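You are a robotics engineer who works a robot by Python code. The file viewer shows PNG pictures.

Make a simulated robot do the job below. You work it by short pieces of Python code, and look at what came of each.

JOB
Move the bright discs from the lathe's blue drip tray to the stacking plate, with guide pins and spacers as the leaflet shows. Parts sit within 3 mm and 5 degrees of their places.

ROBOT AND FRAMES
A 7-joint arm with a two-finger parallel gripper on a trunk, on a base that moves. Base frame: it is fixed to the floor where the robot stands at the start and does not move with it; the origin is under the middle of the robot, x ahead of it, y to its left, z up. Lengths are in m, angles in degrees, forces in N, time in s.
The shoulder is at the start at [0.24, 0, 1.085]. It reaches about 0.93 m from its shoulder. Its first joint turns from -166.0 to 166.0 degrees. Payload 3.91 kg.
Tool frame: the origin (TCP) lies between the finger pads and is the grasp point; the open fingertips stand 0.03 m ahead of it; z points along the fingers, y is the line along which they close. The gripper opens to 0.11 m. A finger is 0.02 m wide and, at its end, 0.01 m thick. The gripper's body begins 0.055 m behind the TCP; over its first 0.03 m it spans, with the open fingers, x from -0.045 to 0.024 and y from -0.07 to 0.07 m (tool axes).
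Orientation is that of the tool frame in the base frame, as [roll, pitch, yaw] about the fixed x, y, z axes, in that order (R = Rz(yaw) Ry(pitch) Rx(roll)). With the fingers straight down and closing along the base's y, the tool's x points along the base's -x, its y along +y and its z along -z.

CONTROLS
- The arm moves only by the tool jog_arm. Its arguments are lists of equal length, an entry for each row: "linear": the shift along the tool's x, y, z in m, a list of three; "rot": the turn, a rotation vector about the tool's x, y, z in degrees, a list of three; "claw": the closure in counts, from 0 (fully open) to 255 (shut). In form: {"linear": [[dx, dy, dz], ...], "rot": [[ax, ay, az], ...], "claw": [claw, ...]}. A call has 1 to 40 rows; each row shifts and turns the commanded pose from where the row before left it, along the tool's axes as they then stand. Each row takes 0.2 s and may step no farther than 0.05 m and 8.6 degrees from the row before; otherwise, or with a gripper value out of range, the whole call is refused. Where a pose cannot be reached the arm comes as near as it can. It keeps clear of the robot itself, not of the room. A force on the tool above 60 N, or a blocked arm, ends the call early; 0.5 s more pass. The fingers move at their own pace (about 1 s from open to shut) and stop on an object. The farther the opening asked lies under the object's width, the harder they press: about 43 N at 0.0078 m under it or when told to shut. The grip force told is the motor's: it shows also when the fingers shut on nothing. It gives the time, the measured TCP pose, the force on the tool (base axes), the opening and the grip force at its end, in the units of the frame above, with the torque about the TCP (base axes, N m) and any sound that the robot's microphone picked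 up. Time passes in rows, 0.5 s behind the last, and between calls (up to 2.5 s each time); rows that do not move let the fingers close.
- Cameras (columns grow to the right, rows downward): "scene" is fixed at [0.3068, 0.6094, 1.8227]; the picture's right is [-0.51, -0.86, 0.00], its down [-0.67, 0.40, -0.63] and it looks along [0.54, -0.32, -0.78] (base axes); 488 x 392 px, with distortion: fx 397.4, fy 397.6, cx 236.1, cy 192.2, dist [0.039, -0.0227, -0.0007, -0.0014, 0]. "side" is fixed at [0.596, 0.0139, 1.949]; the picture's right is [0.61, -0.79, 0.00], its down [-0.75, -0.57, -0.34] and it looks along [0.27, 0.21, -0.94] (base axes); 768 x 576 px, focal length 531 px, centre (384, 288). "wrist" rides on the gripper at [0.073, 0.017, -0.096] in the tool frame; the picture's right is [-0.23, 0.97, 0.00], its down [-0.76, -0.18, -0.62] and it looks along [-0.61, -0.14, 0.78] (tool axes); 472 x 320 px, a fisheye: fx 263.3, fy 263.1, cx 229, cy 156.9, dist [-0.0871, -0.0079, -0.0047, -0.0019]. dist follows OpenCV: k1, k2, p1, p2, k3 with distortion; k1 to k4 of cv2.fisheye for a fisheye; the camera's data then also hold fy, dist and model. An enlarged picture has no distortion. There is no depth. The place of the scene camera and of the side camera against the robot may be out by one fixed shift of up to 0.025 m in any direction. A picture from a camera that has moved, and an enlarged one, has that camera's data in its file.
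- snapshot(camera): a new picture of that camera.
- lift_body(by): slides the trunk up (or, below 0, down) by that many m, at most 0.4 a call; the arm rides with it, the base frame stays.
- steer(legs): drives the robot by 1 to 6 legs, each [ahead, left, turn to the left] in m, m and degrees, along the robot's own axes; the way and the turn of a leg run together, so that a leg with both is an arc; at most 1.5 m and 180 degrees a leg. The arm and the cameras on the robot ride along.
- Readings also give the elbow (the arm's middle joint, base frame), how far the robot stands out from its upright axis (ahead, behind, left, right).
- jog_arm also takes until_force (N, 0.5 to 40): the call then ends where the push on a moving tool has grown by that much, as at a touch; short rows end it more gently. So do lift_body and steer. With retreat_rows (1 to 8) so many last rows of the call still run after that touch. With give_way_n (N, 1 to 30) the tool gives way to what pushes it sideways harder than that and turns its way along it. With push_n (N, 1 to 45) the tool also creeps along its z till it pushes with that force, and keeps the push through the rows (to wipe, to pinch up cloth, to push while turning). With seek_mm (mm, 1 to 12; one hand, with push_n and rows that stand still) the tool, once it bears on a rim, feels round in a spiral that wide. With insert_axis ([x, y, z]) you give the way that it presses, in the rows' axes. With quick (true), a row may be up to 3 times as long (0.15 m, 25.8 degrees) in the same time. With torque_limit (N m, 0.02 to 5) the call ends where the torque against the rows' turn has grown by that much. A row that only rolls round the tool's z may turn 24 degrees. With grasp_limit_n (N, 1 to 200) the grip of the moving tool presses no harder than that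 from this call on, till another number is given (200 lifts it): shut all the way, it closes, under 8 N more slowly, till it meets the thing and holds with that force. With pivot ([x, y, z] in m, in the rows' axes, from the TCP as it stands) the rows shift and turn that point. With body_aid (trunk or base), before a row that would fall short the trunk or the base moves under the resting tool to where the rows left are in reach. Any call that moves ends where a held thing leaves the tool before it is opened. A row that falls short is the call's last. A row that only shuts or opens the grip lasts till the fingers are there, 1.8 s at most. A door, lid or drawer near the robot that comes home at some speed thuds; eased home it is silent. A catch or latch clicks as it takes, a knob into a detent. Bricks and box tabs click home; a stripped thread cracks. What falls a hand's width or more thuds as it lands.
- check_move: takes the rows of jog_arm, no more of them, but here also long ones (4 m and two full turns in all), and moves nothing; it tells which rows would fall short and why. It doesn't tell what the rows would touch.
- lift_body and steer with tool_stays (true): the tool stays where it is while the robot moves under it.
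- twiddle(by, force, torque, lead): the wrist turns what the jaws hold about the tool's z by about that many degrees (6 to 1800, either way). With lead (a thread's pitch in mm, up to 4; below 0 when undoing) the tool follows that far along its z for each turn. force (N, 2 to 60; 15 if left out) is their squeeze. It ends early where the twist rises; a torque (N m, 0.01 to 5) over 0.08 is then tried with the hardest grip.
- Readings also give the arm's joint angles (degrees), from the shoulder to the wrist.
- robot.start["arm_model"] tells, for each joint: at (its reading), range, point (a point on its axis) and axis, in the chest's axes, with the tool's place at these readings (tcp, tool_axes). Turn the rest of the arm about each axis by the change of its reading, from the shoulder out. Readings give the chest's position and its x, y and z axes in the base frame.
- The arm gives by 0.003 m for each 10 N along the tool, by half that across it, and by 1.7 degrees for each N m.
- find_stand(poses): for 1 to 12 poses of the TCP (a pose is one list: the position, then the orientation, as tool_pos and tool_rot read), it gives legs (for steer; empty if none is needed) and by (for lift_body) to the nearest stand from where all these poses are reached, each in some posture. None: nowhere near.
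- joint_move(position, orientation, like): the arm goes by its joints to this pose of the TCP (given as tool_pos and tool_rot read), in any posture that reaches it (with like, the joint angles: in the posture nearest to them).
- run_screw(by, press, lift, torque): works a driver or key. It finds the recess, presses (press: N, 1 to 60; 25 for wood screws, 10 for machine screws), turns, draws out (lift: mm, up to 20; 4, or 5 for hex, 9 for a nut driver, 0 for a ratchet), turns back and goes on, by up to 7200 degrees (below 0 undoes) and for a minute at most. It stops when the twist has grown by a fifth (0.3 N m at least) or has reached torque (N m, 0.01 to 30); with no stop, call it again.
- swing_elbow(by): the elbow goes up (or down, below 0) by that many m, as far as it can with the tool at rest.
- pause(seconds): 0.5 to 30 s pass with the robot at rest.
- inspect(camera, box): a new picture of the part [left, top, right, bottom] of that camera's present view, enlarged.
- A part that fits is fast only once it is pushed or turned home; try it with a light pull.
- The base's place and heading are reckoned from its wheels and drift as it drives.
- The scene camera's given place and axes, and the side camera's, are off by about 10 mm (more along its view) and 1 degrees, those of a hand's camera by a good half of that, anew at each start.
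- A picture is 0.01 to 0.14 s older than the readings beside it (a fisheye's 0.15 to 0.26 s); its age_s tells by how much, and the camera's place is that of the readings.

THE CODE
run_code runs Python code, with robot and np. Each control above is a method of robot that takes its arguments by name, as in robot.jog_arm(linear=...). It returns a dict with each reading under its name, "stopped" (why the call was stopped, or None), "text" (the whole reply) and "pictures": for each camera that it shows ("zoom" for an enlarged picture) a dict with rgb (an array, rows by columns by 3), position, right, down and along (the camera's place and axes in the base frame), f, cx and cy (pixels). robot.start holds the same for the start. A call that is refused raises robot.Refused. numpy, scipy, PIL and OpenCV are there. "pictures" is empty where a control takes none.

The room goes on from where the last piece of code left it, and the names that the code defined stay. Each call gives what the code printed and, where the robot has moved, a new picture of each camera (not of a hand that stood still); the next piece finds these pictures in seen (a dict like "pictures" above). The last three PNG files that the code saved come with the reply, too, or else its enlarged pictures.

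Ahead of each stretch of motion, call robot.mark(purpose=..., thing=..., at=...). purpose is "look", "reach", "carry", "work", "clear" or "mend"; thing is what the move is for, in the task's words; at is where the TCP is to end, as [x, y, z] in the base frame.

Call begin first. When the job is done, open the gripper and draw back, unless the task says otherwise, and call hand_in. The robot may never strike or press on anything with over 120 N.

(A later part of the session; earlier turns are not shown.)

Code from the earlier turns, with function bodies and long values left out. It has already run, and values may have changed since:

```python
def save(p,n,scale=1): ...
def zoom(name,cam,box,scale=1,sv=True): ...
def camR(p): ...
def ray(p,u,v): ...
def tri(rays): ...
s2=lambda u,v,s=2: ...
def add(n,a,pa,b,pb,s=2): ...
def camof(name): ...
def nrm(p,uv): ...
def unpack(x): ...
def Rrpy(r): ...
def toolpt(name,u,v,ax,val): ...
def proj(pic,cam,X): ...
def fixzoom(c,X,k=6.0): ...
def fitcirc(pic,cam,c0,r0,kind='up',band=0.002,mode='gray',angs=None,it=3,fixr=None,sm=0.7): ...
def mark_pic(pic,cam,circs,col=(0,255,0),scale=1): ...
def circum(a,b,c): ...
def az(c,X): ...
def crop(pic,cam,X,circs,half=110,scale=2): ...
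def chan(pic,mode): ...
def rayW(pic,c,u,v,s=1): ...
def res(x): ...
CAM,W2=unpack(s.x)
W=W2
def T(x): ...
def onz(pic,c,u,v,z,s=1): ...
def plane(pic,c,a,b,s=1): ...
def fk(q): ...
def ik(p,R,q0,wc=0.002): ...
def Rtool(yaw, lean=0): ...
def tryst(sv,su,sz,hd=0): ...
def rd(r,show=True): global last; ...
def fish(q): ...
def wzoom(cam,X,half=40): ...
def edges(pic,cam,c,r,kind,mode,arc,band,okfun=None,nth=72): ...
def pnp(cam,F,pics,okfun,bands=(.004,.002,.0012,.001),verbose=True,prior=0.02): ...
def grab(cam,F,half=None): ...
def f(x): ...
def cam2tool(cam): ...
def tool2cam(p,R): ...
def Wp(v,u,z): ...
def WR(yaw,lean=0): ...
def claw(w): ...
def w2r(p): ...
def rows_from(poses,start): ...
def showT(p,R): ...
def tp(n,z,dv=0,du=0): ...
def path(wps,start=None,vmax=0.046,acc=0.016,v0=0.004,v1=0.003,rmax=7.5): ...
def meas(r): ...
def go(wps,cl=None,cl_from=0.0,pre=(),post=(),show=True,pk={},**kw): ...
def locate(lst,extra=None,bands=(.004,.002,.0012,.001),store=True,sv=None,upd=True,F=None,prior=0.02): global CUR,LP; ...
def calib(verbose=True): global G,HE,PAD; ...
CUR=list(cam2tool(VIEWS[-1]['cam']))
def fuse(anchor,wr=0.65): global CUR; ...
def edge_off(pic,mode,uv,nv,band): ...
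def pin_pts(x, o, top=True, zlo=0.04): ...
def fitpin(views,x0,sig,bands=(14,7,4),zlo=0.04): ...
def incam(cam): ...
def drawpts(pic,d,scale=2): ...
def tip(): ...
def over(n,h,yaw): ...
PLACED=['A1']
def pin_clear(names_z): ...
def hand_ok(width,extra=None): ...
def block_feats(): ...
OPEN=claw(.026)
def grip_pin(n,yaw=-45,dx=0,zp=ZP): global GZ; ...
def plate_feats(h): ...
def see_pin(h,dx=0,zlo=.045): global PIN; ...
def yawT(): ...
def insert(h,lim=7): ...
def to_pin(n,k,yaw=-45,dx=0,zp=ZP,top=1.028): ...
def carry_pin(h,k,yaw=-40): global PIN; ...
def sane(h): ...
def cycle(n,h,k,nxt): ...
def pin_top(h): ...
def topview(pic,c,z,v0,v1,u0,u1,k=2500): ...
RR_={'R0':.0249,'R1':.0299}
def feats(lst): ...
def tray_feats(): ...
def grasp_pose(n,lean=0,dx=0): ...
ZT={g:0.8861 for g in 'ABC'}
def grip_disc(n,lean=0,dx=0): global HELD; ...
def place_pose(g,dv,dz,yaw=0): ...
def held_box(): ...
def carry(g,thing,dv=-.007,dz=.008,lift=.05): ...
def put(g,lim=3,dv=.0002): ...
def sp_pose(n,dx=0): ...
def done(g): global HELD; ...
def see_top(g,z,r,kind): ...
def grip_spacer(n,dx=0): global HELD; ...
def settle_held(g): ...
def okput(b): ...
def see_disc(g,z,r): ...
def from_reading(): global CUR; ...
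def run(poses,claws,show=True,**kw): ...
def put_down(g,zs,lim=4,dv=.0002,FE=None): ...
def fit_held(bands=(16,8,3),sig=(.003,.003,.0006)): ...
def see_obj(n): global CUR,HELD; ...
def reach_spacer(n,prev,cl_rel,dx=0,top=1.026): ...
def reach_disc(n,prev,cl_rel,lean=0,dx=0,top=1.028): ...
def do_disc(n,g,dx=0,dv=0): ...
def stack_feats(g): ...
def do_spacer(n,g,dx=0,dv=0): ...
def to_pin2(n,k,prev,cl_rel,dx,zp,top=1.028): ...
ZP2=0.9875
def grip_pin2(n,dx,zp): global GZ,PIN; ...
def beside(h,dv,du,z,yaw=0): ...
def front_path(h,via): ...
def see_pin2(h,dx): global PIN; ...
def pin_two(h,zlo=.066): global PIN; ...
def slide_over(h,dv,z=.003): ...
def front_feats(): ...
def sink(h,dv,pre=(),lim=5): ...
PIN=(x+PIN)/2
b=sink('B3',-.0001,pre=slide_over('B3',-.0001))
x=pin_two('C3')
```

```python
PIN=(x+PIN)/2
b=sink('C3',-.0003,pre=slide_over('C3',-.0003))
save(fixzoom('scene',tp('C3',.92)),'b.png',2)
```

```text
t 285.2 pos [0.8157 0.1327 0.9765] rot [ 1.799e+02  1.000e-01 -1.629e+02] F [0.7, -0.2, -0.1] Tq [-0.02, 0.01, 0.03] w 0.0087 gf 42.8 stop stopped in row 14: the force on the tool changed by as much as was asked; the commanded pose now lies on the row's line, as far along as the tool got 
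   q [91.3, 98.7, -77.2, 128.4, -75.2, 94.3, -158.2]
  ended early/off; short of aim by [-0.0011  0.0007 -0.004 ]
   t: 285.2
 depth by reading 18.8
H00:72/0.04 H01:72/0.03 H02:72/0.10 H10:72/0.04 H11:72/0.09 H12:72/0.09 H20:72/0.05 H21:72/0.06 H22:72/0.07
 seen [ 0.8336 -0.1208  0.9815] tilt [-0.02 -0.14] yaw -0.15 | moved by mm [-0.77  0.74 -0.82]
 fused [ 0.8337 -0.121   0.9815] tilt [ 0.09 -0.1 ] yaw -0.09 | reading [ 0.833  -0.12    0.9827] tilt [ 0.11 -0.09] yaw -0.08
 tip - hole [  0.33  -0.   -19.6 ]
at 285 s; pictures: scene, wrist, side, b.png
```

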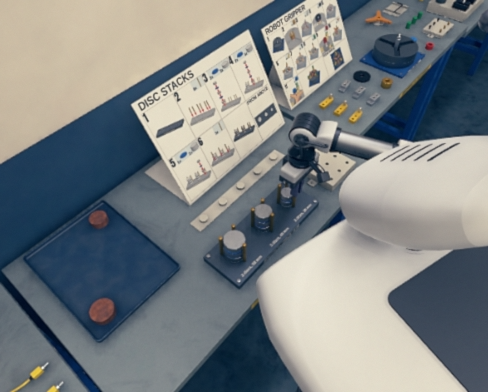

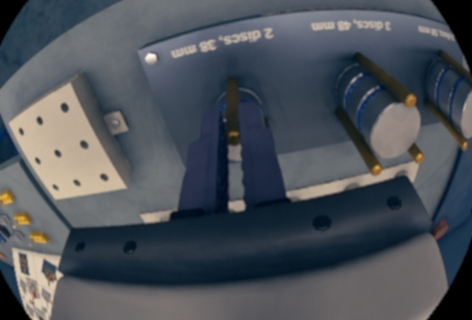

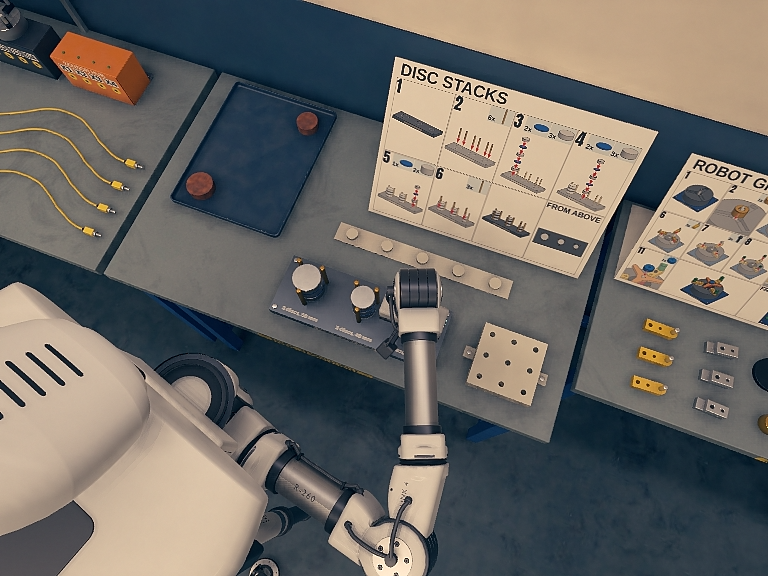

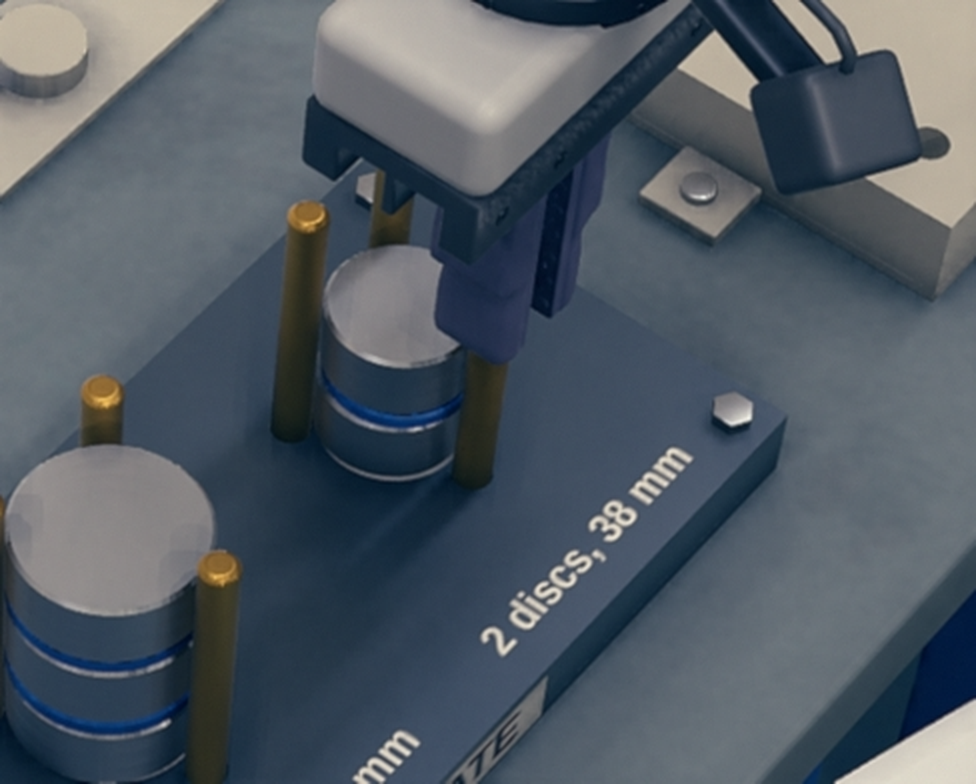

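```python
PLACED.append('C3')
end=Wp(.79,-.28,1.11)
robot.mark(purpose='clear',thing='guide pin 9',at=w2r(end).tolist())
run([tuple(CUR)],[OPEN],show=False)
go([(np.r_[CUR[0][:2],1.06],CUR[1],.04),(end,WR(-35))],cl=0,cl_from=.7,post=[0],pk=dict(acc=.013))
for h in sorted(PLACED): pin_top(h)
see_disc('A',ZT['A'],.029); see_disc('B',ZT['B'],.024); see_disc('C',ZT['C'],.019)
for n,r in RR_.items():
    p=fixzoom('side',W[n]); v=fitcirc(p,CAM['side'],W[n],r,'down',.004,mode='gold',angs=az('side',W[n])+np.arange(-85,86,3)); print(n,'moved mm',((v[0]-W[n])*1000).round(1))
save(fixzoom('side',tp('B0',.92),3.6),'a.png'); save(fixzoom('scene',tp('B0',.92),3),'b.png',2)
```

```text
t 288.7 pos [ 0.8204 -0.0316  1.1051] rot [179.9  -0.3 162. ] F [-1.0, -0.7, 0.5] Tq [0.0, 0.01, -0.03] w 0.1102 gf 0.1 stop None 
   q [97.8, 107.7, -70.7, 100.2, -68.2, 105.0, -153.5]
A1 top - hole mm [ 0.2  0.  79.5] [0.0002 0.0002]
A2 top - hole mm [ 0.1  0.  80.1] [0. 0.]
A3 top - hole mm [-0.4 -0.  80.1] [0. 0.]
B1 top - hole mm [ 0.1  0.1 80. ] [0.0001 0.0001]
B2 top - hole mm [ 0.3 -0.1 80.1] [0. 0.]
B3 top - hole mm [ 0.   0.2 80.3] [0. 0.]
C1 top - hole mm [ 0.2 -0.2 80.2] [0. 0.]
C2 top - hole mm [ 0.2 -0.4 80.1] [0. 0.]
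C3 top - hole mm [-0.   0.3 80. ] [0.0001 0.0001]
   scene [-0.22 -0.29] 29.0 0.039
   side [-0.44  0.16] 28.02 0.026
A top centre - ring [-5.700e-01 -1.000e-02  6.962e+01] [0.0001 0.0001]
   scene [0.91 0.39] 24.0 0.032
   side [0.74 0.6 ] 23.01 0.029
B top centre - ring [ 0.71  0.57 69.65] [0.0001 0.0001]
   scene [ 0.73 -0.61] 19.0 0.05
   side [ 0.77 -1.37] 18.55 0.143
C top centre - ring [ 1.11 -1.31 43.64] [0.0001 0.0001]
R0 moved mm [ 0. -0.  0.]
R1 moved mm [ 0. -0.  0.]
at 289 s; pictures: scene, wrist, side, a.png, b.png
```

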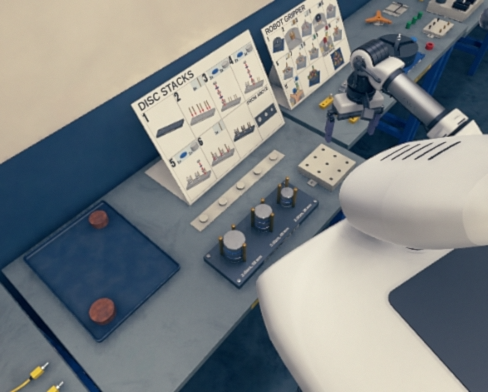

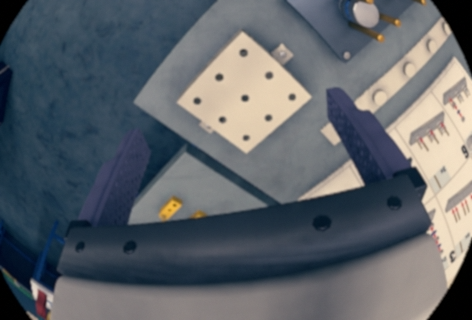

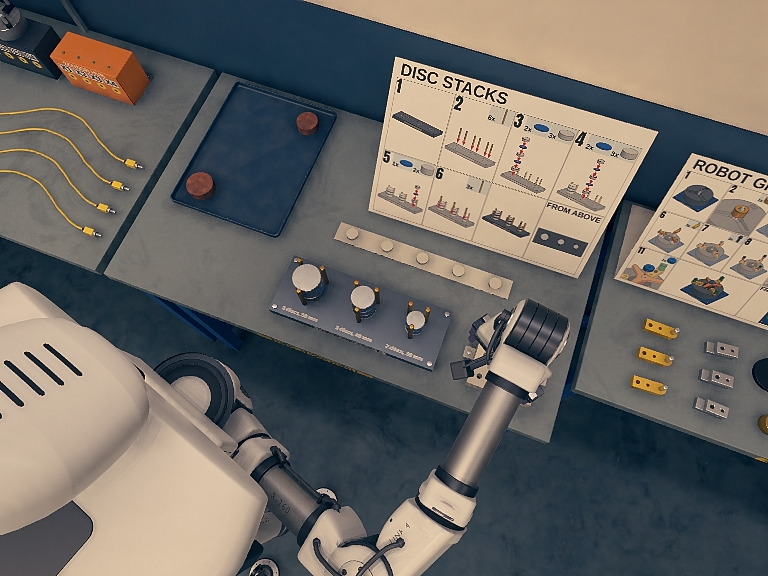

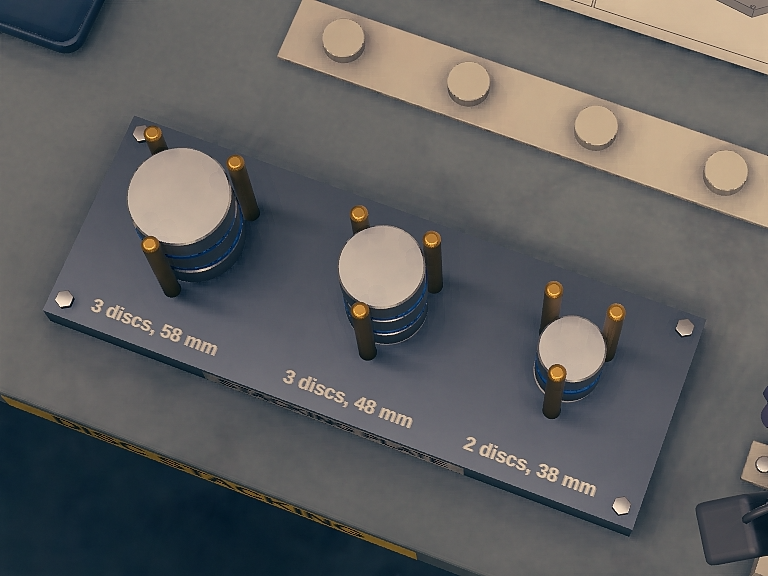

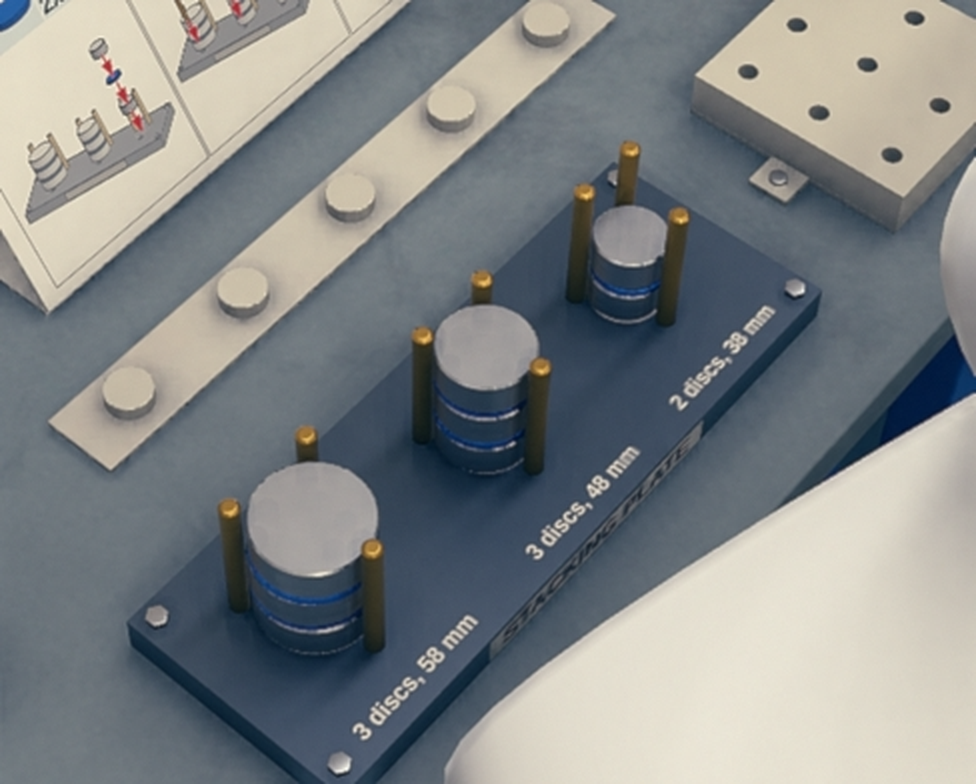

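Request:
hand_in()

```text
Handed in.
```

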